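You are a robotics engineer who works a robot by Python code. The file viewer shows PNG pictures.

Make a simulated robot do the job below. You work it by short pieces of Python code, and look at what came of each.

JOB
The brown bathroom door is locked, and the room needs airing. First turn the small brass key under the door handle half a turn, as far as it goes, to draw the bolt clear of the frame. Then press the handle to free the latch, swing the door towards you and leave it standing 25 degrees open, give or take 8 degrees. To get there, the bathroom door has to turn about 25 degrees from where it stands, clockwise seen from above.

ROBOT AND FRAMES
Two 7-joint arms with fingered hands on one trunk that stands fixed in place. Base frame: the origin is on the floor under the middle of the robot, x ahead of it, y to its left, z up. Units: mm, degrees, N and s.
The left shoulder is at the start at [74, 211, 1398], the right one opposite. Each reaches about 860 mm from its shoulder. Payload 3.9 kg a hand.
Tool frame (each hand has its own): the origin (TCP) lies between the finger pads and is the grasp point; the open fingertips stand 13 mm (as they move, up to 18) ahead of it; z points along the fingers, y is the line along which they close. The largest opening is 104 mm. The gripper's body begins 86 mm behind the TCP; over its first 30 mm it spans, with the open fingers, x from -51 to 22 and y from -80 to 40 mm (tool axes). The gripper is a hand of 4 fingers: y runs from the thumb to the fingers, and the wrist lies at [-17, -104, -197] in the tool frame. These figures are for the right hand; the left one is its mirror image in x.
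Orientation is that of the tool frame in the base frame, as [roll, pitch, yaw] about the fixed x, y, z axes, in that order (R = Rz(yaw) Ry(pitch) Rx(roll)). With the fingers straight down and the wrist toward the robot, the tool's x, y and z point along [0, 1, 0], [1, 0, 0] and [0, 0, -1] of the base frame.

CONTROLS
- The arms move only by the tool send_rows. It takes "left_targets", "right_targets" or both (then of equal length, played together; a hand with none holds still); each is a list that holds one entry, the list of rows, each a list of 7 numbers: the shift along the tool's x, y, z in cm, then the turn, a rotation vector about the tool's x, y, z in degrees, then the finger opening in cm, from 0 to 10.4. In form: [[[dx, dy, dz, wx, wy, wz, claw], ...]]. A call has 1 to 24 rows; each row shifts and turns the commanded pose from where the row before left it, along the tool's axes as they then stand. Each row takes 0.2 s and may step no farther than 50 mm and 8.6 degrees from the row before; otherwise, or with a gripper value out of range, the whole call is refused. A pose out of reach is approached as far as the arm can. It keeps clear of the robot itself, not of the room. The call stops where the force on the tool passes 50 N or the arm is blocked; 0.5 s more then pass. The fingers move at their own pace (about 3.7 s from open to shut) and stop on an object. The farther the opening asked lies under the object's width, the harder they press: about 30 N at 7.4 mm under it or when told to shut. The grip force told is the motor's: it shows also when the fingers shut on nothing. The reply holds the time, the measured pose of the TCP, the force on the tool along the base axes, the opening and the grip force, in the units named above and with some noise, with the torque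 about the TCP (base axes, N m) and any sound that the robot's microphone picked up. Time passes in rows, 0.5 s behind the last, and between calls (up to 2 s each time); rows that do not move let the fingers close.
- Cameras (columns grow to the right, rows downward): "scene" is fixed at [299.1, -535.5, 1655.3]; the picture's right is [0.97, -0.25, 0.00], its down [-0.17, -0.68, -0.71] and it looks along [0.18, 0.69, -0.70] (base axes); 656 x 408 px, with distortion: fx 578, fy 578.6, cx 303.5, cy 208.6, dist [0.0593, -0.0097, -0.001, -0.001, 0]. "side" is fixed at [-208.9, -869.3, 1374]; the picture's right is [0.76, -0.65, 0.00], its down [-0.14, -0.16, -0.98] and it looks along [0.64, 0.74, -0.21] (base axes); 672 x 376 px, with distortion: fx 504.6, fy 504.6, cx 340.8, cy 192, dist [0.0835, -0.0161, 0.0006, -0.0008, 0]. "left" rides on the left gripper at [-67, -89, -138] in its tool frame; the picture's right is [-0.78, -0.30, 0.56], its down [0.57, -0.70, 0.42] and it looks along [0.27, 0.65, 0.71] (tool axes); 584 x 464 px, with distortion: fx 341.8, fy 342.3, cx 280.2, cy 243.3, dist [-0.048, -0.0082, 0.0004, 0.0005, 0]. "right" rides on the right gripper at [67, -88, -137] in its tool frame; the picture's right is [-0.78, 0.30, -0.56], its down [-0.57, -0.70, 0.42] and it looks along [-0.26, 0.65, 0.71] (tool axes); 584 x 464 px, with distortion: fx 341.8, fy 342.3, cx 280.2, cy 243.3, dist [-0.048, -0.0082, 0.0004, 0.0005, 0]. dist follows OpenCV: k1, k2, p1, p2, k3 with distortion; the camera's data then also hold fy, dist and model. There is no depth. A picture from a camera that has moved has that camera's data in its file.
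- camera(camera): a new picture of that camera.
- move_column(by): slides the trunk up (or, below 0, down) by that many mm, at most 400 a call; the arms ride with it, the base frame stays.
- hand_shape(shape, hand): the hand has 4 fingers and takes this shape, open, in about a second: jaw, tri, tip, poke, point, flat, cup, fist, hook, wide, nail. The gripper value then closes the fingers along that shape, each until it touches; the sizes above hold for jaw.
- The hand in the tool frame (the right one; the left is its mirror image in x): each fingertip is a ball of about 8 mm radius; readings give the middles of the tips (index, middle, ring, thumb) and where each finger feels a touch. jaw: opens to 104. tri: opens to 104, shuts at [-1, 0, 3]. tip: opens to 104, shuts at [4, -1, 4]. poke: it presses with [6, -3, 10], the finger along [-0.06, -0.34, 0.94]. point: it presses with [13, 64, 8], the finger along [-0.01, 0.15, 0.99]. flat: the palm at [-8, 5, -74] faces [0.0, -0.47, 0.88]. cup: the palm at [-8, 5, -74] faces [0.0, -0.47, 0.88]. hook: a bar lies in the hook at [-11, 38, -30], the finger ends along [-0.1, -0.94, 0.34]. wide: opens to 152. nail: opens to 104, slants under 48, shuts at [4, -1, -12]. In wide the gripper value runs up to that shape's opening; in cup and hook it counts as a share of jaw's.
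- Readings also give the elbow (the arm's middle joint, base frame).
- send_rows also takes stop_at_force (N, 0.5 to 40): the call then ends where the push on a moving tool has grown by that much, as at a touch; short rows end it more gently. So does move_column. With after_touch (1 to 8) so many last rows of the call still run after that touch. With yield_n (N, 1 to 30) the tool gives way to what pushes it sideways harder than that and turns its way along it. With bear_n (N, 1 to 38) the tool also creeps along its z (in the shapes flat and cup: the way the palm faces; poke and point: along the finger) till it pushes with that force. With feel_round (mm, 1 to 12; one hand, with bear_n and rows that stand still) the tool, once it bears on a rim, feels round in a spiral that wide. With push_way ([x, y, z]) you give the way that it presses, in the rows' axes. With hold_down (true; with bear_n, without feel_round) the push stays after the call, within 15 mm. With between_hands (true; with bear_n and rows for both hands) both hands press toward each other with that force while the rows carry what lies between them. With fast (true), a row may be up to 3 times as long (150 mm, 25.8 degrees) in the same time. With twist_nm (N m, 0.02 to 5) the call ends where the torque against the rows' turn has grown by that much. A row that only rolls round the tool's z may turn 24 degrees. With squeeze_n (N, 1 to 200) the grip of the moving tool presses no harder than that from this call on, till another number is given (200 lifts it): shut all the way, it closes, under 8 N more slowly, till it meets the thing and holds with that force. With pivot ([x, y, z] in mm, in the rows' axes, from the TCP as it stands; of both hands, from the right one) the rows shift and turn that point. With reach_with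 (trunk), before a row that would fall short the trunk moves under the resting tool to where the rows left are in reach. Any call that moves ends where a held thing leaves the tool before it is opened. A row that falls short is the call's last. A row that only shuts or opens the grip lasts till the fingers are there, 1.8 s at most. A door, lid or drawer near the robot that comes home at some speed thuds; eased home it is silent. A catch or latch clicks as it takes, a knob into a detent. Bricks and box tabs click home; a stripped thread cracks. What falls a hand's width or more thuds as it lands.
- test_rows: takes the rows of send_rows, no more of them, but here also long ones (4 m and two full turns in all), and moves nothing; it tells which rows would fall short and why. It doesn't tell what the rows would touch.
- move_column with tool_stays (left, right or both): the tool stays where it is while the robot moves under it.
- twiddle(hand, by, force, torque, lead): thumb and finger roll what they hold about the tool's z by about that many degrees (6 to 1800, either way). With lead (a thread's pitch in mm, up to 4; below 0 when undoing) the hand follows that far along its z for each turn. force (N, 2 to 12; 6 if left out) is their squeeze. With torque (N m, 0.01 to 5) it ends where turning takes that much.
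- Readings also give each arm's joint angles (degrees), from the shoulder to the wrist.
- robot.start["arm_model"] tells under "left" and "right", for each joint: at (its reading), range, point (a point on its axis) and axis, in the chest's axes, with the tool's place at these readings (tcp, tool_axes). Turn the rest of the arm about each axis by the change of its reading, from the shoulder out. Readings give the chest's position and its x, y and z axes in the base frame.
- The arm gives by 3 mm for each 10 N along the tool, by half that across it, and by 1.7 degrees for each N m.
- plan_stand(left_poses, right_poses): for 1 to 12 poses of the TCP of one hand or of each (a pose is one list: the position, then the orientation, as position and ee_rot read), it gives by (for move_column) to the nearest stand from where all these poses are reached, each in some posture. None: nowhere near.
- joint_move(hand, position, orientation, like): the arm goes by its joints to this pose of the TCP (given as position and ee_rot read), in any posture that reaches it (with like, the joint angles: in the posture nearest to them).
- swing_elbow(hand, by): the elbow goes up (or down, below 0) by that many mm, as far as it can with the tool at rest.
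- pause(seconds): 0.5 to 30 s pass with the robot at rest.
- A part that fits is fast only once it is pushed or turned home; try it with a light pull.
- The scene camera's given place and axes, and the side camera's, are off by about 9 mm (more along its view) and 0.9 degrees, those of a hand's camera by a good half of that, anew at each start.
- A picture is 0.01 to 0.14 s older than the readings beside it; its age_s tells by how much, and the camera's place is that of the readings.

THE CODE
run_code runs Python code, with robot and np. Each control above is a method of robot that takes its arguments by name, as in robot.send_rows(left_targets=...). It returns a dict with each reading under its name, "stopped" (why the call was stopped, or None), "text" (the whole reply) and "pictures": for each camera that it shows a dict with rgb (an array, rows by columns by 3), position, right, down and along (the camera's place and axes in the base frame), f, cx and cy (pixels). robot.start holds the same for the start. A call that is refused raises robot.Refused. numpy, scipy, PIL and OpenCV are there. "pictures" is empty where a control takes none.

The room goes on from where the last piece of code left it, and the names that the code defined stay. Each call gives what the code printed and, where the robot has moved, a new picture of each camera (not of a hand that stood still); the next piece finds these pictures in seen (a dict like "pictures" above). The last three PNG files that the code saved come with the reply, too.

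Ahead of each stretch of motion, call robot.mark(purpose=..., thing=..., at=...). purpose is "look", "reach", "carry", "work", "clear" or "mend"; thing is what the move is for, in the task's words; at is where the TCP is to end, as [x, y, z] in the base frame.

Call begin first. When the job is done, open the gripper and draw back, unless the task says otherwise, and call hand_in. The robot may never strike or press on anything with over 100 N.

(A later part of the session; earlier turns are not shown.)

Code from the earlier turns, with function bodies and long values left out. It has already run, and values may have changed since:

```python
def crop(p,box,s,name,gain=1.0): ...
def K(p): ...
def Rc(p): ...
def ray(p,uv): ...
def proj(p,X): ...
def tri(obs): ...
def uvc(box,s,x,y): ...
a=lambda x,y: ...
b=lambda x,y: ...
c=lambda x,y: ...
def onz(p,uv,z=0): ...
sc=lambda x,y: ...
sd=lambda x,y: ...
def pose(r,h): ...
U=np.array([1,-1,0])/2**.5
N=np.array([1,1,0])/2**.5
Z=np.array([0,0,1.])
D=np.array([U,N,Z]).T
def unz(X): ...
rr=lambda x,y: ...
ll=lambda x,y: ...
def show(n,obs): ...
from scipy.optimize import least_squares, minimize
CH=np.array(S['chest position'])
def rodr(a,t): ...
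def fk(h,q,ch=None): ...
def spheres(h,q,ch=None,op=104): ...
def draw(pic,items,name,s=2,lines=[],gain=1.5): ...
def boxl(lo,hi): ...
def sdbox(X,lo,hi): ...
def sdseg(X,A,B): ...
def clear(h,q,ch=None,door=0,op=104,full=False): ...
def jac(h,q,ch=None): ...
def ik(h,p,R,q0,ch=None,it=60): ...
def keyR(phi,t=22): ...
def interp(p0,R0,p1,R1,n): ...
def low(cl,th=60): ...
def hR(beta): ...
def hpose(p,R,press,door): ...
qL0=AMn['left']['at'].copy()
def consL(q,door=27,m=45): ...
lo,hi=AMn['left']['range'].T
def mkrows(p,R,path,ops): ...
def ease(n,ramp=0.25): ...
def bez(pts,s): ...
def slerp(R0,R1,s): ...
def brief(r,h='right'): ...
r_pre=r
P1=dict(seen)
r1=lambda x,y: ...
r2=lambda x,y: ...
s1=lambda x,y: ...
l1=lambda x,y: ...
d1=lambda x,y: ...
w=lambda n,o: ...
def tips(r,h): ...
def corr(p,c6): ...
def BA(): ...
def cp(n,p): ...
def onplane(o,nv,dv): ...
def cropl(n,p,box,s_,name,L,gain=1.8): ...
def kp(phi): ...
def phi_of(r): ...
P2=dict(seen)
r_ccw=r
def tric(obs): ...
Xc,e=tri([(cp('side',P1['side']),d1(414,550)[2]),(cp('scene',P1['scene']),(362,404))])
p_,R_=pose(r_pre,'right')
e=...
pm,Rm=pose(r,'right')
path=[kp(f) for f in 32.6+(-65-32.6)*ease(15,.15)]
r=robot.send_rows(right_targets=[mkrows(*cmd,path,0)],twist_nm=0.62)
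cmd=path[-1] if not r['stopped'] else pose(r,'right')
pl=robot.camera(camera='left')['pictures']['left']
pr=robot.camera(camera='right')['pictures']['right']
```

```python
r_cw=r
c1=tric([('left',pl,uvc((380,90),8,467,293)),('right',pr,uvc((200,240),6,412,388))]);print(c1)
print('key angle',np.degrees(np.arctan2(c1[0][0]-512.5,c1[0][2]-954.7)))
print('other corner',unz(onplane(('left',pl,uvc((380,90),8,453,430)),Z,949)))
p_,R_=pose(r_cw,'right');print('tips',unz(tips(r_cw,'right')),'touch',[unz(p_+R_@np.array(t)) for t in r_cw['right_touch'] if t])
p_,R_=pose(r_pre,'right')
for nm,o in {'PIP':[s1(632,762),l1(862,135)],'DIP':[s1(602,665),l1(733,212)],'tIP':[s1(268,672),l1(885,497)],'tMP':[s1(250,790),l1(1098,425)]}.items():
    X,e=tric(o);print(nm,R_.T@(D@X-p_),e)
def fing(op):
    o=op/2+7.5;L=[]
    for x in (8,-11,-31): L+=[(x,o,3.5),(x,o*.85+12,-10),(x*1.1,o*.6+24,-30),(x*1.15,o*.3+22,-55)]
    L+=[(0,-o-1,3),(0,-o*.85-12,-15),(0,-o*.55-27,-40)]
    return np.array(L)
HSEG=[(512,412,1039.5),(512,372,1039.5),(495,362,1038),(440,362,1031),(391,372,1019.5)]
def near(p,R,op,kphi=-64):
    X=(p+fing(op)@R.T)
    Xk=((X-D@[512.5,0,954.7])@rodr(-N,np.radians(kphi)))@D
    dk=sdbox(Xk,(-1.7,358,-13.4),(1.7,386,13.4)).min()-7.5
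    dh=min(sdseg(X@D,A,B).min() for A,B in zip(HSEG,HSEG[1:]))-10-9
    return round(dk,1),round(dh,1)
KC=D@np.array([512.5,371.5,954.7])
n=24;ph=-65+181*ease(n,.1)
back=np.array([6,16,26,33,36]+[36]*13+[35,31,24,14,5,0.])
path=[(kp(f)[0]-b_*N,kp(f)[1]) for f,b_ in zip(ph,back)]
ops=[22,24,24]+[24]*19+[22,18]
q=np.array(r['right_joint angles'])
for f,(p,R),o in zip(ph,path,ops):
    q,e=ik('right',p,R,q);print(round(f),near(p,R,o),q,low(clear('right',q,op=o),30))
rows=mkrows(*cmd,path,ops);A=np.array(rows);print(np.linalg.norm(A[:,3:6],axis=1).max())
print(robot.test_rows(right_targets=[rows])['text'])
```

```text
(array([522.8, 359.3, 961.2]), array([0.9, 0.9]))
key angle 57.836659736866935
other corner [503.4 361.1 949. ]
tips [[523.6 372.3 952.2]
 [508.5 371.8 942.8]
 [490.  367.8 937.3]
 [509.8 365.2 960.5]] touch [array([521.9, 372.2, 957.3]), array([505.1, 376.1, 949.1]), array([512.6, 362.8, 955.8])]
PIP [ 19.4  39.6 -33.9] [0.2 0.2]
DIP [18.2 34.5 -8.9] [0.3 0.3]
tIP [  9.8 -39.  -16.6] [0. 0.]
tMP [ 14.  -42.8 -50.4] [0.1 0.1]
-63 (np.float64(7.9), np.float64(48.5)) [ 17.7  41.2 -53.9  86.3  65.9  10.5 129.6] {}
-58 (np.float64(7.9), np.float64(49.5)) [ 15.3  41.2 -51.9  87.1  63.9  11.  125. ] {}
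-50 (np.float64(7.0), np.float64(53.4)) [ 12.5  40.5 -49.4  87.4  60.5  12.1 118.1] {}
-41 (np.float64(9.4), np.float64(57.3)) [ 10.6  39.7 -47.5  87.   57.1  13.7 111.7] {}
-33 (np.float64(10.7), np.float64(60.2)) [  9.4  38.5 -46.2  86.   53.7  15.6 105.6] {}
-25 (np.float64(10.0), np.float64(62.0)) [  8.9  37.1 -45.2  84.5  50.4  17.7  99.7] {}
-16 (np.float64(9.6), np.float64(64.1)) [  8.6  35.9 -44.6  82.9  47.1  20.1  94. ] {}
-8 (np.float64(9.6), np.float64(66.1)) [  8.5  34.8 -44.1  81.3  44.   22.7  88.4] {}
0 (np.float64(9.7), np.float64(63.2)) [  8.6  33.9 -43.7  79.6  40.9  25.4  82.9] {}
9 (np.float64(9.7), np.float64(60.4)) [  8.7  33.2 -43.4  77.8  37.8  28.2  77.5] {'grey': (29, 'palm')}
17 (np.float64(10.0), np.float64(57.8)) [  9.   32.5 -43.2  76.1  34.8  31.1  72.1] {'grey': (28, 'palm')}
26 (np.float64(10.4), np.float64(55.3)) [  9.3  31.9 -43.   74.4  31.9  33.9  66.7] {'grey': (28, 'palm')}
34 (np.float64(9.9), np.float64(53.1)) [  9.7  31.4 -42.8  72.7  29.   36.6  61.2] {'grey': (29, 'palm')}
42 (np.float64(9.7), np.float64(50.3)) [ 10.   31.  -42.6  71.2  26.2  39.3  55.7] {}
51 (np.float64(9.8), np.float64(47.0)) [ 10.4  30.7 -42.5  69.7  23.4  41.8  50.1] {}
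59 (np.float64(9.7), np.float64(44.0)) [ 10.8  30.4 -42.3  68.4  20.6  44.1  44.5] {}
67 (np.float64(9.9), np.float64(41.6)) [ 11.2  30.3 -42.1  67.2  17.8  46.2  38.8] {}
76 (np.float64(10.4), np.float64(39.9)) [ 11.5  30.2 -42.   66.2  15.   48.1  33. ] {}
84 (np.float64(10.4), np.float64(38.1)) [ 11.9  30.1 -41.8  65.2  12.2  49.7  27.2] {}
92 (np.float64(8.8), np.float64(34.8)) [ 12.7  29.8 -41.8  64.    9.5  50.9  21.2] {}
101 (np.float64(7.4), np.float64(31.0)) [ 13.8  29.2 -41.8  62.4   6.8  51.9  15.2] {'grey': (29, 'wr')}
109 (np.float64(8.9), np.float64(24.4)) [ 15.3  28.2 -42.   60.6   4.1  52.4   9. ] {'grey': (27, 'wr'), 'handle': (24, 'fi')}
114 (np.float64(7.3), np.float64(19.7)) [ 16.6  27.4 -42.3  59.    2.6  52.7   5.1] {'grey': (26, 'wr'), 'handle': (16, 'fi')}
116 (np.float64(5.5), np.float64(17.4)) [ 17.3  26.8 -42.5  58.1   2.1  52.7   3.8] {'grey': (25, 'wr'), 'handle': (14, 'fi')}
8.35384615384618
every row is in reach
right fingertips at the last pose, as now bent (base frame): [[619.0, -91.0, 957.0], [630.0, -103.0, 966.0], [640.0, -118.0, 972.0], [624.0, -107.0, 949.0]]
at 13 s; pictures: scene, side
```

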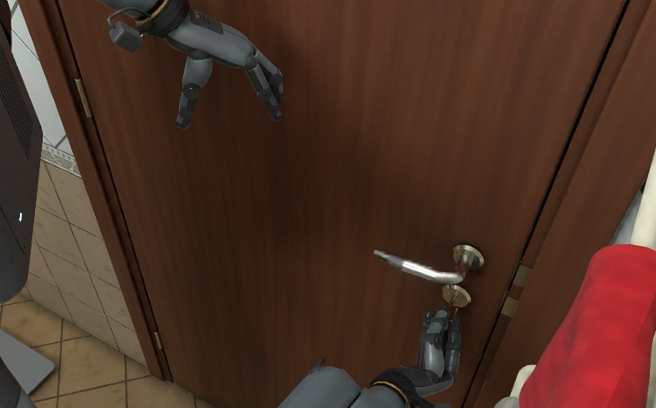

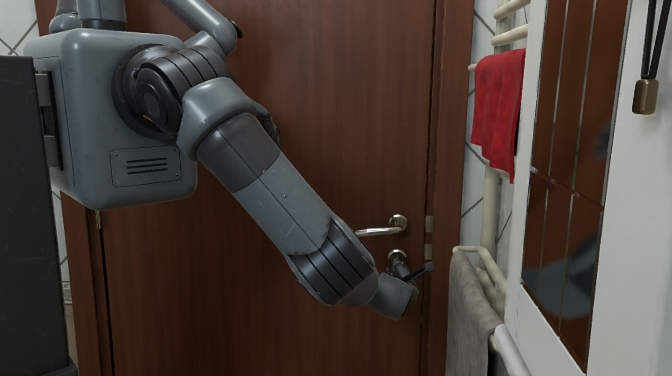

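```python
n=23;ph=-65+183*ease(n,.06)
back=np.array([7,18,28,34,36]+[36]*12+[36,33,27,18,8,0.])
path=[(kp(f)[0]-b_*N,kp(f)[1]) for f,b_ in zip(ph,back)]
ops=[24]*22+[20]
print(min(near(p,R,o,-58)[0] for (p,R),o in zip(path,ops)))
rows=[[0,0,0,0,0,0,2.4]]+mkrows(*cmd,path,ops);print(np.linalg.norm(np.array(rows)[:,3:6],axis=1).max())
robot.mark(purpose='reach',thing='small brass key',at=[float(x) for x in path[-1][0]])
r=robot.send_rows(right_targets=[rows]);brief(r)
cmd=path[-1] if not r['stopped'] else pose(r,'right')
if not r['stopped'] and np.linalg.norm(r['right_contact_force'])<4:
    r=robot.send_rows(right_targets=[[[0,0,0,0,0,0,0]]]);brief(r)
pl=robot.camera(camera='left')['pictures']['left'];crop(pl,(380,90,500,190),8,'a.png',1.5)
pr=robot.camera(camera='right')['pictures']['right'];crop(pr,(200,240,340,380),6,'b.png',2)
```

```text
6.4
8.423615743829235
stopped: None t 19.0
  right_position [621.9, -99.7, 956.6]
  right_ee_rot [111.9, 28.1, 135.8]
  right_contact_force [1.3, 0.5, -0.6]
  right_torque [-0.03, -0.02, -0.02]
  right_grip_width 22.2
  right_finger_force 11.7
  right_shape jaw
  right_fingertips [[8.4, 14.9, 2.8], [-11.0, 17.1, 2.8], [-30.5, 18.1, 1.8], [1.4, -12.3, 2.0]]
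  right_touch [None, None, None, [0.3, -5.1, -1.6]]
  right_joint angles [18.0, 27.2, -43.3, 57.5, 2.0, 53.5, 2.3]
  right_elbow [187.1, -331.2, 1113.4]
  right joints allow a turn about the tool's z of [90.0, -240.0]
  trunk travel left (down, up) [-812.0, 128.0]
  chest position [1.0, 0.1, 1359.2]
  unz [510.2 369.3 956.6] F unz [ 0.6  1.3 -0.6] T unz [-0.01, -0.04, -0.02]
stopped: None t 20.7
  right_position [619.7, -99.3, 957.3]
  right_ee_rot [111.6, 28.4, 135.7]
  right_contact_force [-1.4, 1.0, -0.1]
  right_mean force [-0.05, 0.33, 0.58]
  right_torque [0.19, -0.17, 0.11]
  right_grip_width 2.9
  right_finger_force 29.9
  right_shape jaw
  right_fingertips [[6.8, 5.0, 4.0], [-10.9, 6.0, 3.3], [-29.3, 0.1, 0.4], [0.1, -10.9, 1.4]]
  right_touch [[6.7, 1.3, 5.1], [-8.8, 2.5, 9.4], None, [-0.2, -6.0, -1.9]]
  right_joint angles [18.1, 27.2, -43.4, 57.3, 2.0, 53.9, 2.3]
  right_elbow [189.3, -330.9, 1113.5]
  right joints allow a turn about the tool's z of [90.0, -240.0]
  trunk travel left (down, up) [-812.0, 128.0]
  chest position [-0.2, 0.1, 1359.7]
  unz [508.4 368.  957.3] F unz [-1.7 -0.3 -0.1] T unz [0.25, 0.01, 0.11]
at 21 s; pictures: scene, right, side, a.png, b.png
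```

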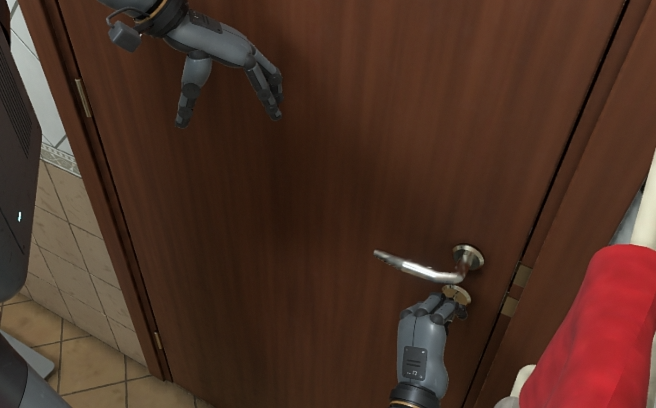

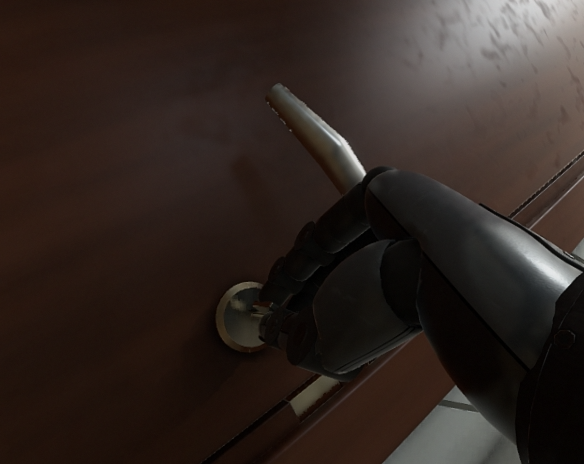

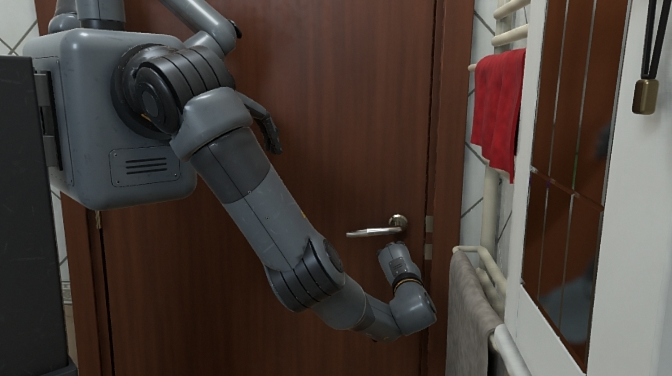

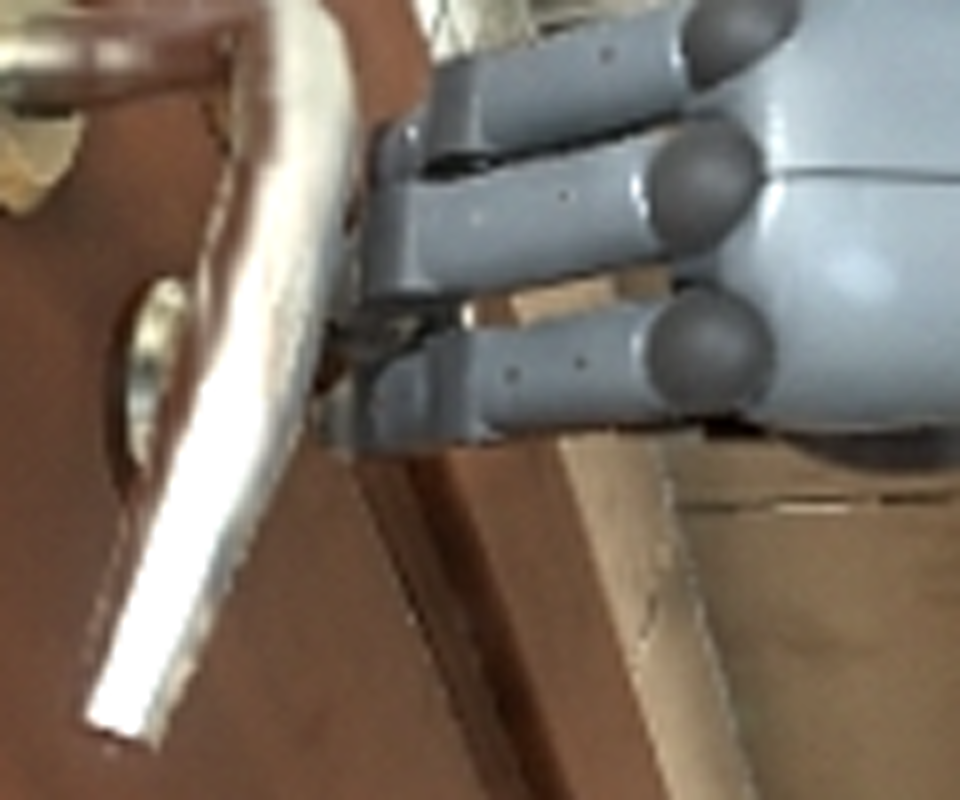

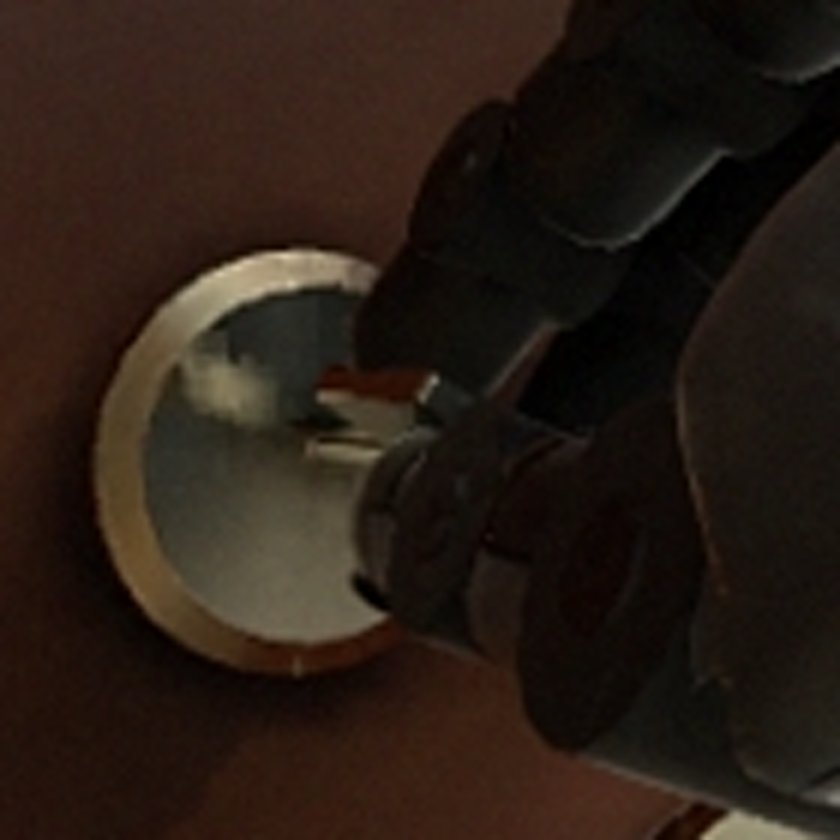

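```python
ph=118+(-30-118)*ease(22,.15)
path=[kp(f) for f in ph]
robot.mark(purpose='work',thing='small brass key',at=[float(x) for x in path[-1][0]])
r=robot.send_rows(right_targets=[mkrows(*cmd,path,0)],twist_nm=0.27);brief(r)
print('hand phi',phi_of(r))
cmd=path[-1] if not r['stopped'] else pose(r,'right')
pl=robot.camera(camera='left')['pictures']['left'];crop(pl,(380,90,500,190),8,'a.png',1.5)
pr=robot.camera(camera='right')['pictures']['right'];crop(pr,(200,240,340,380),6,'b.png',2)
ps=robot.camera(camera='scene')['pictures']['scene'];crop(ps,(365,230,535,390),6,'c.png',1.6)
```

```text
stopped: stopped in row 20 (right hand): the torque grew by the amount asked; the commanded pose is now the measured one t 25.2
  right_position [627.6, -106.1, 957.7]
  right_ee_rot [-68.5, -73.5, -45.6]
  right_contact_force [0.4, -0.8, 2.5]
  right_torque [-0.22, -0.16, -0.47]
  right_grip_width 2.1
  right_finger_force 29.9
  right_shape jaw
  right_fingertips [[7.1, -0.1, 2.1], [-10.6, 7.3, 3.9], [-29.4, 0.2, -0.2], [-3.2, -13.7, 2.0]]
  right_touch [[4.6, -3.8, 4.6], [-16.4, 6.5, 11.4], None, [0.7, -9.7, -3.8]]
  right_joint angles [11.7, 29.6, -42.3, 78.0, 45.6, 17.1, 93.3]
  right_elbow [155.2, -346.6, 1109.3]
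  right joints allow a turn about the tool's z of [40.0, -50.0]
  trunk travel left (down, up) [-812.0, 128.0]
  chest position [-1.1, 0.5, 1359.1]
  stopped in row 20 (right hand) the torque grew by the amount asked; the commanded pose is now the measured one
  unz [518.8 368.8 957.7] F unz [ 0.8 -0.3  2.5] T unz [-0.04, -0.27, -0.47]
hand phi 343.50085551296127
at 25 s; pictures: scene, right, side, a.png, b.png, c.png
```

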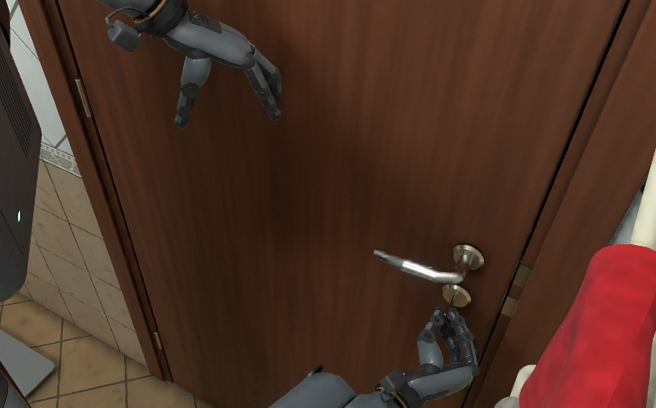

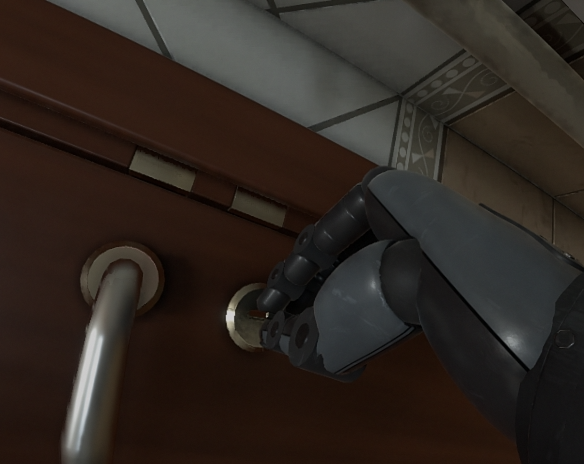

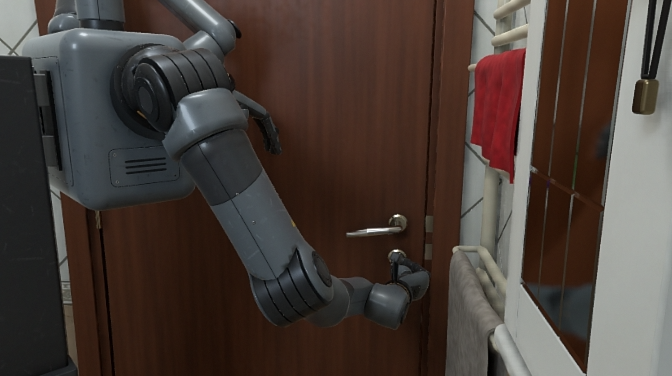

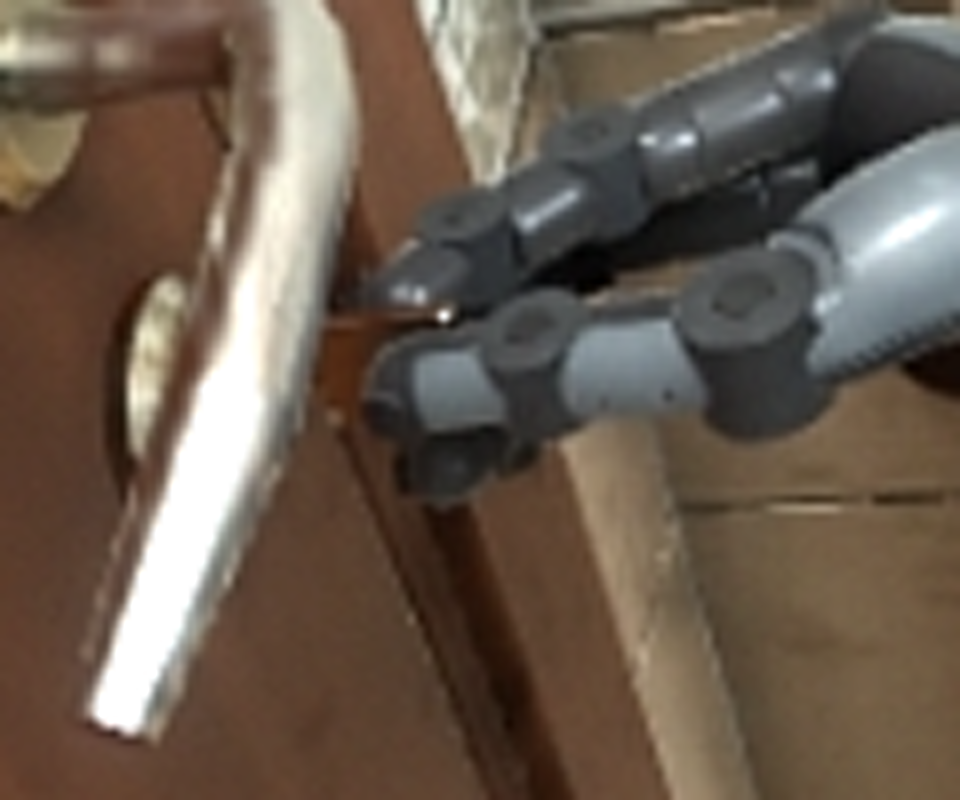

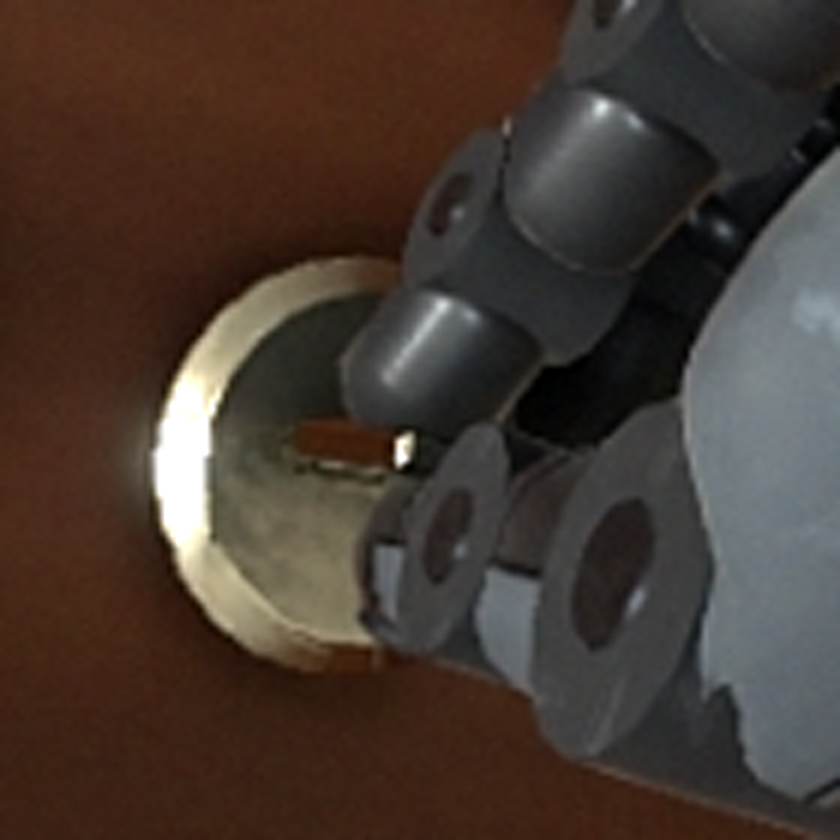

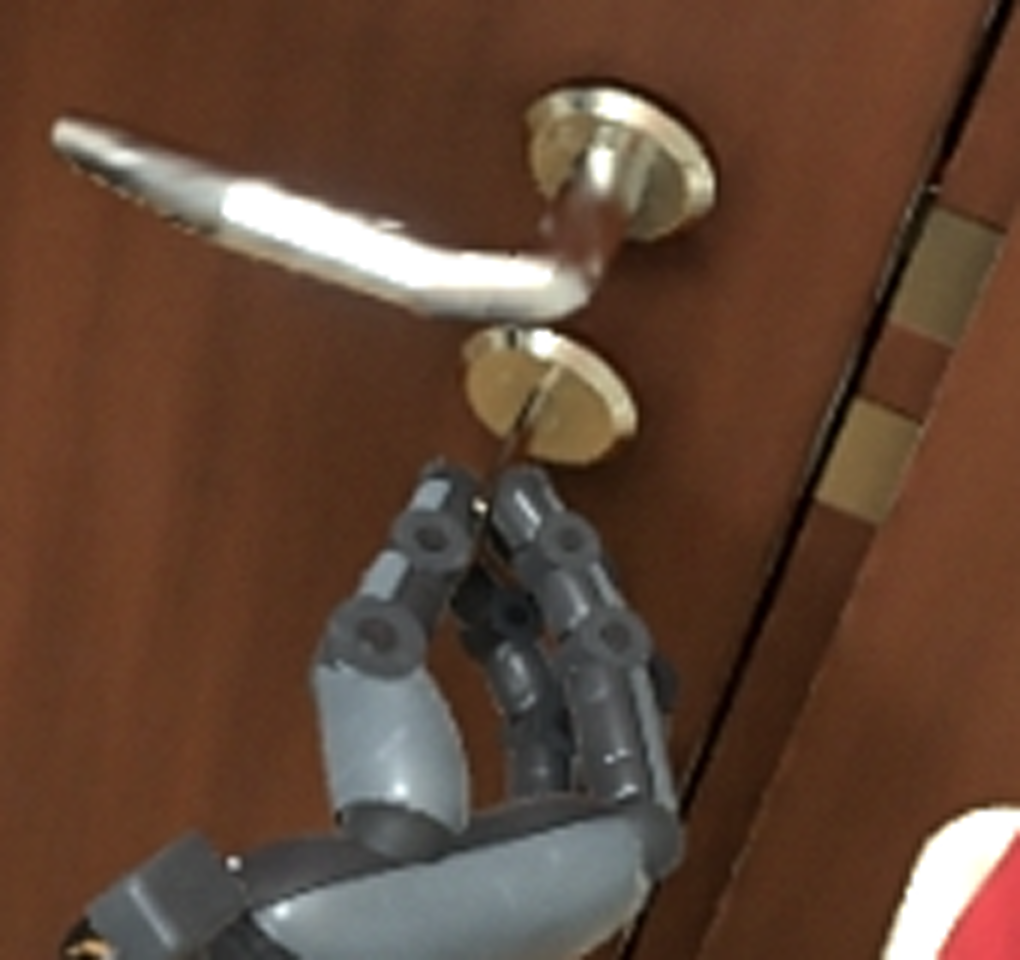

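```python
r_k=r
print('key corner',tric([('left',pl,uvc((380,90),8,444,316)),('right',pr,uvc((200,240),6,403,448)),('scene',ps,uvc((365,230),6,480,507))]))
# lever centre line from silhouettes: front view (right camera) and top view (left camera)
fr=[r2(345,420),r2(280,530),r2(197,668),r2(145,800),r2(93,935)]
tp=[l1(385,260),l1(362,380),l1(338,490),l1(290,630),l1(240,780)]
for o in fr:
    best=None
    for A,B in zip(tp,tp[1:]):
        for s_ in np.linspace(0,1,21):
            X,e=tric([o,('left',A[1],tuple(np.array(A[2])*(1-s_)+np.array(B[2])*s_))])
            if best is None or e[0]<best[1][0]: best=(X,e)
    print(best)
PIV=D@np.array([512.1,370,1039.4]);HINGE=np.array([-224,409,0.]);HB=D@HINGE
def hR(beta,xd=(-1,0.05,-0.15)):
    x=D@np.array(xd);x/=np.linalg.norm(x);b_=np.radians(beta);z=np.cos(b_)*N-np.sin(b_)*Z;z-=x*(x@z);z/=np.linalg.norm(z);return np.array([x,np.cross(z,x),z]).T
RH=hR(38);LEV=D@np.array([437,362.5,1030.]);G=LEV+RH@np.array([0,0,7.])
seq=[(G-55*RH[:,2],RH),(G,RH)]+[hpose(G,RH,a_,b_) for a_,b_ in [(20,0),(45,0),(45,4),(20,8),(0,12),(0,18),(0,25)]]
pe,Re=seq[-1];nd=rodr(Z,np.radians(-25))@N
seq+=[(pe-45*Re[:,2],Re),(pe-45*Re[:,2]-60*nd,Re)]
print(robot.test_rows(right_targets=[mkrows(*cmd,seq,20)])['text'])
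q=np.array(r_k['right_joint angles']);QR=[];pp=cmd
for (p,R),do in zip(seq,[0,0,0,0,4,8,12,18,25,25,25]):
    for p_,R_ in interp(*pp,p,R,5): q,e=ik('right',p_,R_,q)
    pp=(p,R);QR.append(q);print(do,p,q,round(e,1),fk('right',q)[2][3],low(clear('right',q,door=do,op=20)))
```

```text
key corner (array([512.3, 360.8, 966.5]), array([0.6, 0.5, 0.2]))
(array([ 491.4,  364.7, 1036.4]), array([0.2, 0.2]))
(array([ 468.2,  364.2, 1033.7]), array([0.1, 0.1]))
(array([ 440.6,  364.3, 1031.1]), array([0.1, 0.1]))
(array([ 416. ,  368.9, 1024.9]), array([0., 0.]))
(array([ 392.3,  371.9, 1019.5]), array([1.2, 1.2]))
right hand would fall short: row 10, 11 (row 10: joint 1, 4 at its end (1 is at the shoulder); short by 12.0 mm and 0.0 degrees; another posture of the arm reaches the last pose; with reach_with the robot looks for a place from which the rows are in reach)
right fingertips at the last pose, as now bent (base frame): [[227.0, -216.0, 1051.0], [239.0, -230.0, 1059.0], [237.0, -250.0, 1057.0], [223.0, -229.0, 1042.0]]
0 [ 534.2  -75.  1058.9] [ -4.6  38.4 -33.9 110.9  -9.    6.8  28.7] 0.0 [  71.9 -390.  1121.4] {'handle': (29, 'tip')}
0 [ 569.9  -49.4 1025.8] [  2.   31.2 -36.5  99.3  -8.6   9.1  25.8] 0.0 [ 105.5 -357.3 1103.7] {'door': (27, 'tip'), 'handle': (-8, 'tip')}
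0 [ 576.3  -55.9 1001.2] [  0.2  25.9 -34.1  93.2 -17.8  15.   10.1] 0.0 [  96.6 -334.3 1092. ] {'door': (27, 'tip'), 'handle': (-15, 'fi')}
0 [592.  -71.6 977.3] [ -0.1  19.8 -29.7  83.9 -26.6  23.7 -11.1] 0.0 [  96.  -307.4 1082.3] {'door': (27, 'tip'), 'handle': (-16, 'fi')}
4 [ 554.7 -102.5  977.3] [ -9.5  20.3 -26.6  91.9 -27.7  22.6 -13.2] 0.0 [  45.7 -310.8 1083.3] {'door': (27, 'tip'), 'handle': (-16, 'fi')}
8 [ 501.9 -113.  1001.2] [-19.6  25.1 -27.2 107.5 -20.2  14.3   4.3] 0.0 [  -7.7 -330.9 1100.3] {'door': (27, 'tip'), 'handle': (-15, 'fi')}
12 [ 456.9 -129.8 1025.8] [-29.4  28.2 -25.4 119.3 -13.    9.9  16.1] 0.0 [ -56.3 -340.7 1123.5] {'door': (27, 'tip'), 'handle': (-8, 'tip')}
18 [ 394.8 -160.8 1025.8] [-45.5  23.9 -22.1 125.8 -15.5  15.4  11.5] 0.0 [-130.3 -308.5 1159.8] {'door': (27, 'tip'), 'handle': (-8, 'tip')}
25 [ 318.7 -188.4 1025.8] [-63.9  18.3 -20.6 130.  -16.6  25.9   5.5] 0.0 [-195.3 -260.2 1223.3] {'door': (27, 'tip'), 'handle': (-8, 'tip')}
25 [ 283.4 -195.1 1052.9] [-66.   33.7 -22.7 141.2   9.4  27.9 -17.7] 49.3 [-193.1 -328.8 1259.1] {'door': (30, 'tip'), 'handle': (13, 'tip')}
25 [ 227.  -215.6 1052.9] [-66.   82.4 -35.1 144.   57.9  63.2 -54.1] 25.5 [ -62.9 -486.5 1372.1] {}
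at 25 s; pictures: scene, side
```

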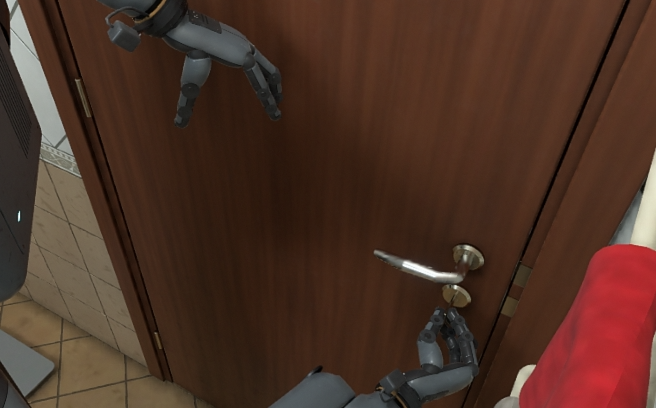

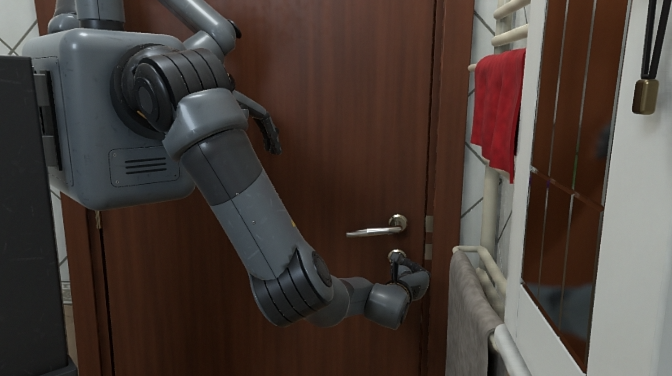

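```python
LEV=D@np.array([438,364,1030.3])
for dz,beta,yw in [(110,38,0),(110,38,15),(110,32,15),(110,38,25),(0,32,25)]:
    RH=hR(beta)@rodr(np.array([0,1.,0]),np.radians(yw));G=LEV+RH@np.array([0,0,7.]);ch=CH+[0,0,dz]
    print('---',dz,beta,yw,'z',unz(RH[:,2])*100)
    seq=[(G-55*RH[:,2],RH),(G,RH)]+[hpose(G,RH,a_,b_) for a_,b_ in [(20,0),(45,0),(45,4),(20,8),(0,12),(0,18),(0,25)]]
    pe,Re=seq[-1];ud=rodr(Z,np.radians(-25))@U
    seq+=[(pe-35*Re[:,2],Re),(pe-35*Re[:,2]-60*nd+60*ud-30*Z,Re)]
    q=np.array(r_k['right_joint angles']);pp=(cmd[0]+[0,0,dz],cmd[1])
    for i,((p,R),do) in enumerate(zip(seq,[0,0,0,0,4,8,12,18,25,25,25])):
        for p_,R_ in interp(*pp,p,R,5): q,e=ik('right',p_,R_,q,ch)
        pp=(p,R)
        if i in(1,3,8,9,10): print(do,p,q,round(e,1),fk('right',q,ch)[2][3],low(clear('right',q,ch,door=do,op=20)))
```

```text
--- 110 38 0 z [ 13.   78.8 -60.1]
0 [ 571.6  -49.1 1026.1] [  3.8  22.1 -38.1  77.2  -4.2  24.2  14.9] 0.0 [ 114.5 -314.4 1196.7] {'door': (25, 'tip'), 'handle': (-7, 'tip')}
0 [593.5 -70.9 978.2] [  6.4  11.9 -31.   57.  -15.3  39.  -27.6] 0.0 [ 130.2 -266.2 1187.7] {'door': (25, 'tip'), 'handle': (-18, 'fi')}
25 [ 320.4 -188.8 1026.1] [-52.   17.2 -22.3 108.4  -6.2  35.2  -4.2] 0.0 [-156.2 -268.9 1282.5] {'door': (25, 'tip'), 'handle': (-7, 'tip')}
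25 [ 293.  -194.  1047.1] [-58.2  19.1 -22.  113.4  -7.   36.8  -3.8] 0.0 [-178.2 -270.6 1310.1] {'door': (53, 'tip'), 'handle': (10, 'tip')}
25 [ 257.1 -270.9 1017.1] [-57.5  25.8 -15.7 103.6  -2.   48.3   0.7] 0.0 [-173.4 -306.6 1318.4] {'handle': (54, 'tip')}
--- 110 38 15 z [-13.   77.4 -61.9]
0 [ 570.3  -47.8 1026. ] [ 15.5  32.  -51.1  70.4   2.1  34.1  30.7] 0.0 [ 170.5 -351.7 1227.1] {'door': (23, 'tip'), 'handle': (-6, 'tip')}
0 [592.5 -70.1 976.9] [ 12.5  24.3 -44.   62.4 -11.9  31.8  -8.5] 0.0 [ 158.6 -319.6 1208.7] {'door': (23, 'tip'), 'handle': (-19, 'fi')}
25 [ 319.7 -187.2 1026. ] [-45.4  34.2 -26.2 107.9   1.5  36.7   7.1] 0.0 [-124.8 -353.9 1290.3] {'door': (23, 'tip'), 'handle': (-6, 'tip')}
25 [ 295.8 -200.7 1047.6] [-51.5  37.1 -23.7 112.7   1.2  38.3   7.8] 0.0 [-144.4 -361.1 1318. ] {'door': (50, 'tip'), 'handle': (6, 'tip')}
25 [ 260.  -277.6 1017.6] [-51.6  42.6 -20.4 101.    4.7  52.1  11.1] 0.0 [-136.1 -385.8 1332.2] {'handle': (53, 'tip')}
--- 110 32 15 z [-14.   83.2 -53.7]
0 [ 570.5  -47.5 1026.5] [ 16.   28.8 -50.6  64.2   3.5  43.1  27.2] 0.0 [ 174.  -337.4 1221.4] {'door': (24, 'tip'), 'handle': (-6, 'tip')}
0 [592.5 -69.5 977.2] [ 16.   24.4 -46.9  55.6  -9.3  41.5  -9.9] 0.0 [ 176.  -317.5 1213.9] {'door': (24, 'tip'), 'handle': (-21, 'fi')}
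25 [ 320.1 -187.  1026.5] [-42.5  35.1 -28.4 103.4   4.5  45.1   3.6] 0.0 [-112.5 -359.7 1282.9] {'door': (24, 'tip'), 'handle': (-6, 'tip')}
25 [ 294.4 -201.5 1045.3] [-48.3  38.  -26.2 107.7   4.3  47.1   4.1] 0.0 [-132.2 -367.6 1309. ] {'door': (53, 'tip'), 'handle': (7, 'tip')}
25 [ 258.5 -278.4 1015.3] [-47.7  43.1 -23.9  95.3   7.4  60.8   7.8] 0.0 [-122.4 -390.  1319.8] {'handle': (56, 'tip')}
--- 110 38 25 z [-30.   73.5 -60.8]
0 [ 569.3  -47.2 1026. ] [ 23.8  33.8 -60.   62.    4.8  44.3  40.4] 0.0 [ 207.3 -353.1 1245.2] {'door': (19, 'tip'), 'grey': (44, 'wr'), 'handle': (-6, 'tip')}
0 [591.7 -69.7 976.1] [ 19.5  31.  -53.7  62.3  -9.7  31.5   4.7] 0.0 [ 189.7 -344.4 1231.4] {'door': (19, 'tip'), 'handle': (-13, 'fi')}
25 [ 319.1 -186.1 1026. ] [-39.2  44.9 -31.  106.    7.   40.6  13.7] 0.0 [ -88.8 -402.3 1299.4] {'door': (19, 'tip'), 'handle': (-6, 'tip')}
25 [ 298.5 -204.8 1047.3] [-45.1  48.6 -27.6 110.3   7.3  42.5  14.4] 0.0 [-105.2 -412.6 1327.2] {'door': (45, 'tip'), 'handle': (0, 'tip')}
25 [ 262.6 -281.7 1017.3] [-45.1  53.  -26.7  97.4   9.5  57.2  17.2] 0.0 [ -96.6 -428.7 1340.5] {'handle': (51, 'tip')}
--- 0 32 25 z [-30.9  79.  -53. ]
0 [ 569.5  -46.9 1026.6] [ 20.6  43.  -52.1  82.4   1.7  37.9  45.4] 0.0 [ 190.2 -395.7 1155.7] {'door': (19, 'tip'), 'grey': (39, 'wr'), 'handle': (-6, 'tip')}
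0 [591.7 -69.1 976.4] [ 20.1  43.1 -51.   81.  -16.4  29.2  17.7] 0.0 [ 188.3 -396.7 1155.6] {'door': (19, 'tip'), 'grey': (43, 'wr'), 'handle': (-17, 'fi')}
25 [ 319.4 -185.9 1026.6] [-51.   47.3 -20.1 123.4   1.   38.8  19.7] 0.0 [-125.9 -405.  1232.6] {'door': (19, 'tip'), 'handle': (-6, 'tip')}
25 [ 297.1 -205.6 1045.1] [-58.2  50.  -15.2 126.3   1.4  42.5  20.7] 0.0 [-141.6 -409.4 1265. ] {'door': (47, 'tip'), 'handle': (1, 'tip')}
25 [ 261.3 -282.5 1015.1] [-60.7  53.9 -10.7 113.9   4.4  57.7  22.9] 0.0 [-138.1 -422.3 1284.8] {'handle': (53, 'tip')}
at 25 s; pictures: none, as the robot has not moved
```

```python
DZ=100;ch=CH+[0,0,DZ]
RH=hR(36)@rodr(np.array([0,1.,0]),np.radians(14));G=LEV+RH@np.array([0,0,6.]);HP=G-45*RH[:,2]
seq=[(HP,RH),(G,RH)]+[hpose(G,RH,a_,b_) for a_,b_ in [(20,0),(45,0),(45,4),(20,8),(0,12),(0,18),(0,25)]]
pe,Re=seq[-1];seq+=[(pe-35*Re[:,2],Re),(pe-35*Re[:,2]-60*nd+60*ud-30*Z,Re)]
q=np.array(r_k['right_joint angles']);pp=(cmd[0]+[0,0,DZ],cmd[1]);QR=[]
for (p,R) in seq:
    for p_,R_ in interp(*pp,p,R,5): q,e=ik('right',p_,R_,q,ch)
    pp=(p,R);QR.append(q)
Cr=np.vstack([spheres('right',q,ch)[0] for q in QR]);Rq=np.hstack([spheres('right',q,ch)[1] for q in QR])
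def consL(q,door=27):
    o,nm=clear('left',q,ch,door=door,full=True);C,Rr,_=spheres('left',q,ch)
    k=(nm!='sh');m=np.where(np.arange(len(nm))>12,100,55)
    c1=(o['door']-m)[2:]
    c2=o['chest'][k]-50;c3=o['col'][k][1:]-40;c4=np.minimum(o['red'],o['cab'])[k]-90
    c5=(np.linalg.norm(C[:,None]-Cr[None],axis=2)-Rr[:,None]-Rq[None]).min(1)-70
    return np.r_[c1,np.minimum(c2,300),c3,c4,c5]
res=[]
for q0 in [[165,5,-95,85,-89,20,-85],[165,5,-110,95,-89,-30,-85],[165,5,-110,95,-20,42,-85]]:
    o_=minimize(lambda q:(((q-qL0)*[1,1,1,1,.6,.6,.6])**2).sum()/1000,q0,method='SLSQP',bounds=list(zip(lo+4,hi-4)),constraints={'type':'ineq','fun':lambda q:consL(q)/50},options={'maxiter':80})
    p,R,pts,_=fk('left',o_.x,ch);print(o_.success,round(o_.fun,2),o_.x,'tcp',p,'el',pts[3],'wr',pts[5],round(consL(o_.x).min(),1));res.append(o_)
qLp=min([o_ for o_ in res if o_.success],key=lambda o:o.fun).x
Cg,Rg,_=spheres('right',QR[0],ch)
for s_ in np.linspace(0,1,9):
    q=qL0+(qLp-qL0)*s_;C,Rr,_=spheres('left',q,ch);print(fk('left',q,ch)[0],low(clear('left',q,ch),80),int((np.linalg.norm(C[:,None]-Cg[None],axis=2)-Rr[:,None]-Rg[None]).min()))
# right hand: off the key to under the lever's approach point
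E=HP-[0,0,DZ];n=18;ss=ease(n,.2)
sp=np.clip(np.arange(1,n+1)/n,0,1);sp=1-(1-sp)**1.5
path=[(bez([cmd[0],cmd[0]-55*N,E+30*U-15*N,E],a_),slerp(cmd[1],RH,b_)) for a_,b_ in zip(sp,ss)]
ops=np.minimum(50,24+np.arange(1,n+1)*3.5);q=np.array(r_k['right_joint angles'])
for (p,R),o in zip(path,ops):
    q,e=ik('right',p,R,q);print(unz(p),near(p,R,o,0),low(clear('right',q,op=o),40))
print([near(E+[0,0,d_],RH,50,0) for d_ in (40,70,85,100)])
rows=[[0,0,0,0,0,0,2.4]]+mkrows(*cmd,path,ops);print(np.linalg.norm(np.array(rows)[:,3:6],axis=1).max())
```

```text
True 10.33 [ 166.     2.6 -102.    75.1 -101.7   11.   -84.1] tcp [ 286.1 -454.4 1476.7] el [ 147.6   36.8 1719.1] wr [ 220.8 -266.5 1577.8] -0.0
True 11.23 [ 166.    -0.6 -111.9   78.7  -83.2  -29.1  -57.3] tcp [ 183.5 -443.9 1449.2] el [ 151.1   26.  1709. ] wr [ 252.6 -247.7 1530.1] -0.0
True 10.33 [ 166.     2.6 -102.    75.1 -101.7   11.   -84.1] tcp [ 286.1 -454.4 1476.7] el [ 147.6   36.8 1719.1] wr [ 220.8 -266.5 1577.8] -0.0
[ 359.5   92.3 1322.6] {'door': (13, 'el'), 'wall': (25, 'el'), 'chest': (65, 'wr')} 222
[ 411.9   47.5 1361. ] {'door': (21, 'tip'), 'wall': (63, 'el')} 216
[ 447.1  -12.2 1399.2] {'door': (42, 'tip')} 203
[ 463.1  -83.6 1432.9] {} 182
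[ 459.6 -162.5 1458.9] {} 157
[ 437.4 -243.6 1475.8] {} 129
[ 398.7 -322.  1483.4] {} 102
[ 346.8 -393.2 1483. ] {'rad': (79, 'tip')} 81
[ 286.1 -454.4 1476.7] {'rad': (77, 'tip'), 'chest': (67, 'fo')} 71
[517.9 356.4 957.6] (np.float64(8.0), np.float64(56.0)) {'grey': (36, 'palm')}
[515.4 346.5 957.4] (np.float64(11.0), np.float64(58.7)) {'grey': (35, 'palm')}
[511.7 338.8 957.1] (np.float64(11.2), np.float64(62.9)) {'grey': (35, 'palm')}
[507.  332.9 956.7] (np.float64(11.6), np.float64(62.0)) {'grey': (35, 'palm')}
[501.7 328.7 956.3] (np.float64(9.8), np.float64(59.1)) {'grey': (37, 'palm')}
[495.9 325.8 955.8] (np.float64(8.6), np.float64(55.5)) {}
[489.8 324.1 955.4] (np.float64(8.9), np.float64(51.2)) {}
[483.7 323.3 955. ] (np.float64(8.2), np.float64(46.9)) {}
[477.7 323.2 954.6] (np.float64(7.7), np.float64(41.5)) {}
[471.9 323.7 954.3] (np.float64(6.0), np.float64(37.3)) {}
[466.3 324.6 954. ] (np.float64(5.2), np.float64(33.5)) {'handle': (38, 'fi')}
[461.2 325.8 953.8] (np.float64(7.2), np.float64(30.2)) {'handle': (34, 'fi')}
[456.6 327.2 953.7] (np.float64(11.4), np.float64(26.7)) {'handle': (31, 'fi')}
[452.4 328.6 953.5] (np.float64(17.0), np.float64(23.6)) {'handle': (28, 'fi')}
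[448.9 330.  953.5] (np.float64(23.3), np.float64(21.4)) {'handle': (26, 'fi')}
[445.9 331.3 953.4] (np.float64(28.9), np.float64(20.0)) {'handle': (24, 'fi')}
[443.7 332.3 953.4] (np.float64(32.8), np.float64(18.6)) {'handle': (23, 'fi')}
[442.5 332.9 953.4] (np.float64(34.6), np.float64(17.6)) {'handle': (22, 'fi')}
[(np.float64(56.8), np.float64(-9.1)), (np.float64(74.9), np.float64(-5.9)), (np.float64(80.9), np.float64(8.8)), (np.float64(88.8), np.float64(23.6))]
7.540508586434407
at 25 s; pictures: none, as the robot has not moved
```

```python
HP=G-76*RH[:,2];E=HP-[0,0,DZ]
path=[(bez([cmd[0],cmd[0]-60*N,E+30*U,E],a_),slerp(cmd[1],RH,b_)) for a_,b_ in zip(sp,ss)]
q=np.array(r_k['right_joint angles']);out=[]
for (p,R),o in zip(path,ops):
    q,e=ik('right',p,R,q);out.append(near(p,R,o,0)+(min(v[0] for v in clear('right',q,op=o).values()),))
print(np.array(out).T,unz(E),q)
print([float(near(E+[0,0,d_],RH,50,0)[1]) for d_ in (0,20,40,60,80,100)])
rows=[[0,0,0,0,0,0,2.4]]+mkrows(*cmd,path,ops)
Cg,Rg,_=spheres('right',q,ch)
print([int((np.linalg.norm(spheres('left',qL0+(qLp-qL0)*s_,ch)[0][:,None]-Cg[None],axis=2)-Rr[:,None]-Rg[None]).min()) for s_ in np.linspace(0,1,9)])
```

```text
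[[ 8.6 11.4 13.2 15.5 16.3 18.1 18.3 18.9 20.2 19.8 19.8 21.6 25.1 30.  35.4 40.1 43.3 44.7]
 [55.8 58.2 62.  59.9 56.1 51.5 46.2 41.5 38.2 34.7 31.8 29.5 27.8 26.7 26.1 25.5 24.  23.4]
 [36.  34.  34.  34.  36.  39.  43.  45.  42.  39.  37.  35.  34.  33.  33.  33.  33.  33. ]] [446.1 308.2 971.8] [  5.3  43.4 -44.1  88.5  -0.4  32.2  33.7]
[23.4, 14.4, 8.4, 15.3, 29.9, 47.2]
[223, 217, 204, 183, 158, 130, 103, 82, 71]
at 25 s; pictures: none, as the robot has not moved
```

```python
HP=G-76*RH[:,2]-7*N;E=HP-[0,0,DZ]
path=[(bez([cmd[0],cmd[0]-60*N,E+30*U,E],a_),slerp(cmd[1],RH,b_)) for a_,b_ in zip(sp,ss)]
rows=[[0,0,0,0,0,0,2.6]]+mkrows(*cmd,path,ops)
robot.mark(purpose='reach',thing='door handle',at=[float(x) for x in HP])
r=robot.send_rows(right_targets=[rows]);brief(r)
if not r['stopped']:
    cmd=path[-1]
    r=robot.move_column(by=DZ);brief(r)
    cmd=(cmd[0]+[0,0,DZ],cmd[1]) if not r['stopped'] else pose(r,'right')
r_hp=r
print(r['left_joint angles'],r['left_position'],r['left_contact_force'])
```

```text
stopped: None t 30.5
  right_position [526.4, -103.9, 972.2]
  right_ee_rot [126.1, 0.1, 144.4]
  right_contact_force [-0.1, 0.3, 0.3]
  right_torque [0.0, -0.01, -0.06]
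  right_grip_width 49.4
  right_finger_force 0.0
  right_shape jaw
  right_fingertips [[9.9, 31.4, 3.4], [-10.6, 33.5, 3.7], [-32.5, 32.5, -0.4], [-0.3, -34.1, 2.7]]
  right_joint angles [5.0, 44.9, -44.3, 88.8, -0.1, 33.8, 34.2]
  right_elbow [115.4, -412.8, 1141.2]
  right joints allow a turn about the tool's z of [80.0, -240.0]
  trunk travel left (down, up) [-812.0, 128.0]
  chest position [0.6, -1.2, 1358.3]
  unz [445.7 298.8 972.2] F unz [-0.3  0.1  0.3] T unz [0.01, -0.01, -0.06]
stopped: None t 32.3
  right_position [526.9, -104.9, 1071.1]
  right_ee_rot [125.9, 0.0, 144.4]
  right_contact_force [-0.3, -0.5, -0.2]
  right_torque [-0.02, -0.02, -0.04]
  right_grip_width 49.4
  right_finger_force 0.1
  right_shape jaw
  right_fingertips [[9.9, 31.4, 3.4], [-10.6, 33.5, 3.7], [-32.5, 32.5, -0.4], [-0.3, -34.1, 2.7]]
  right_joint angles [4.9, 44.8, -44.2, 88.7, -0.2, 34.0, 34.3]
  right_elbow [116.4, -410.3, 1243.9]
  trunk travel left (down, up) [-912.0, 28.0]
  chest position [0.6, -0.4, 1459.3]
  unz [ 446.8  298.4 1071.1] F unz [ 0.1 -0.6 -0.2] T unz [-0.0, -0.03, -0.04]
[167.3, 62.5, -142.6, 143.4, -89.3, 42.3, -84.7] [358.8, 92.2, 1321.8] [-0.1, -0.5, 0.4]
at 32 s; pictures: scene, right, left, side
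```

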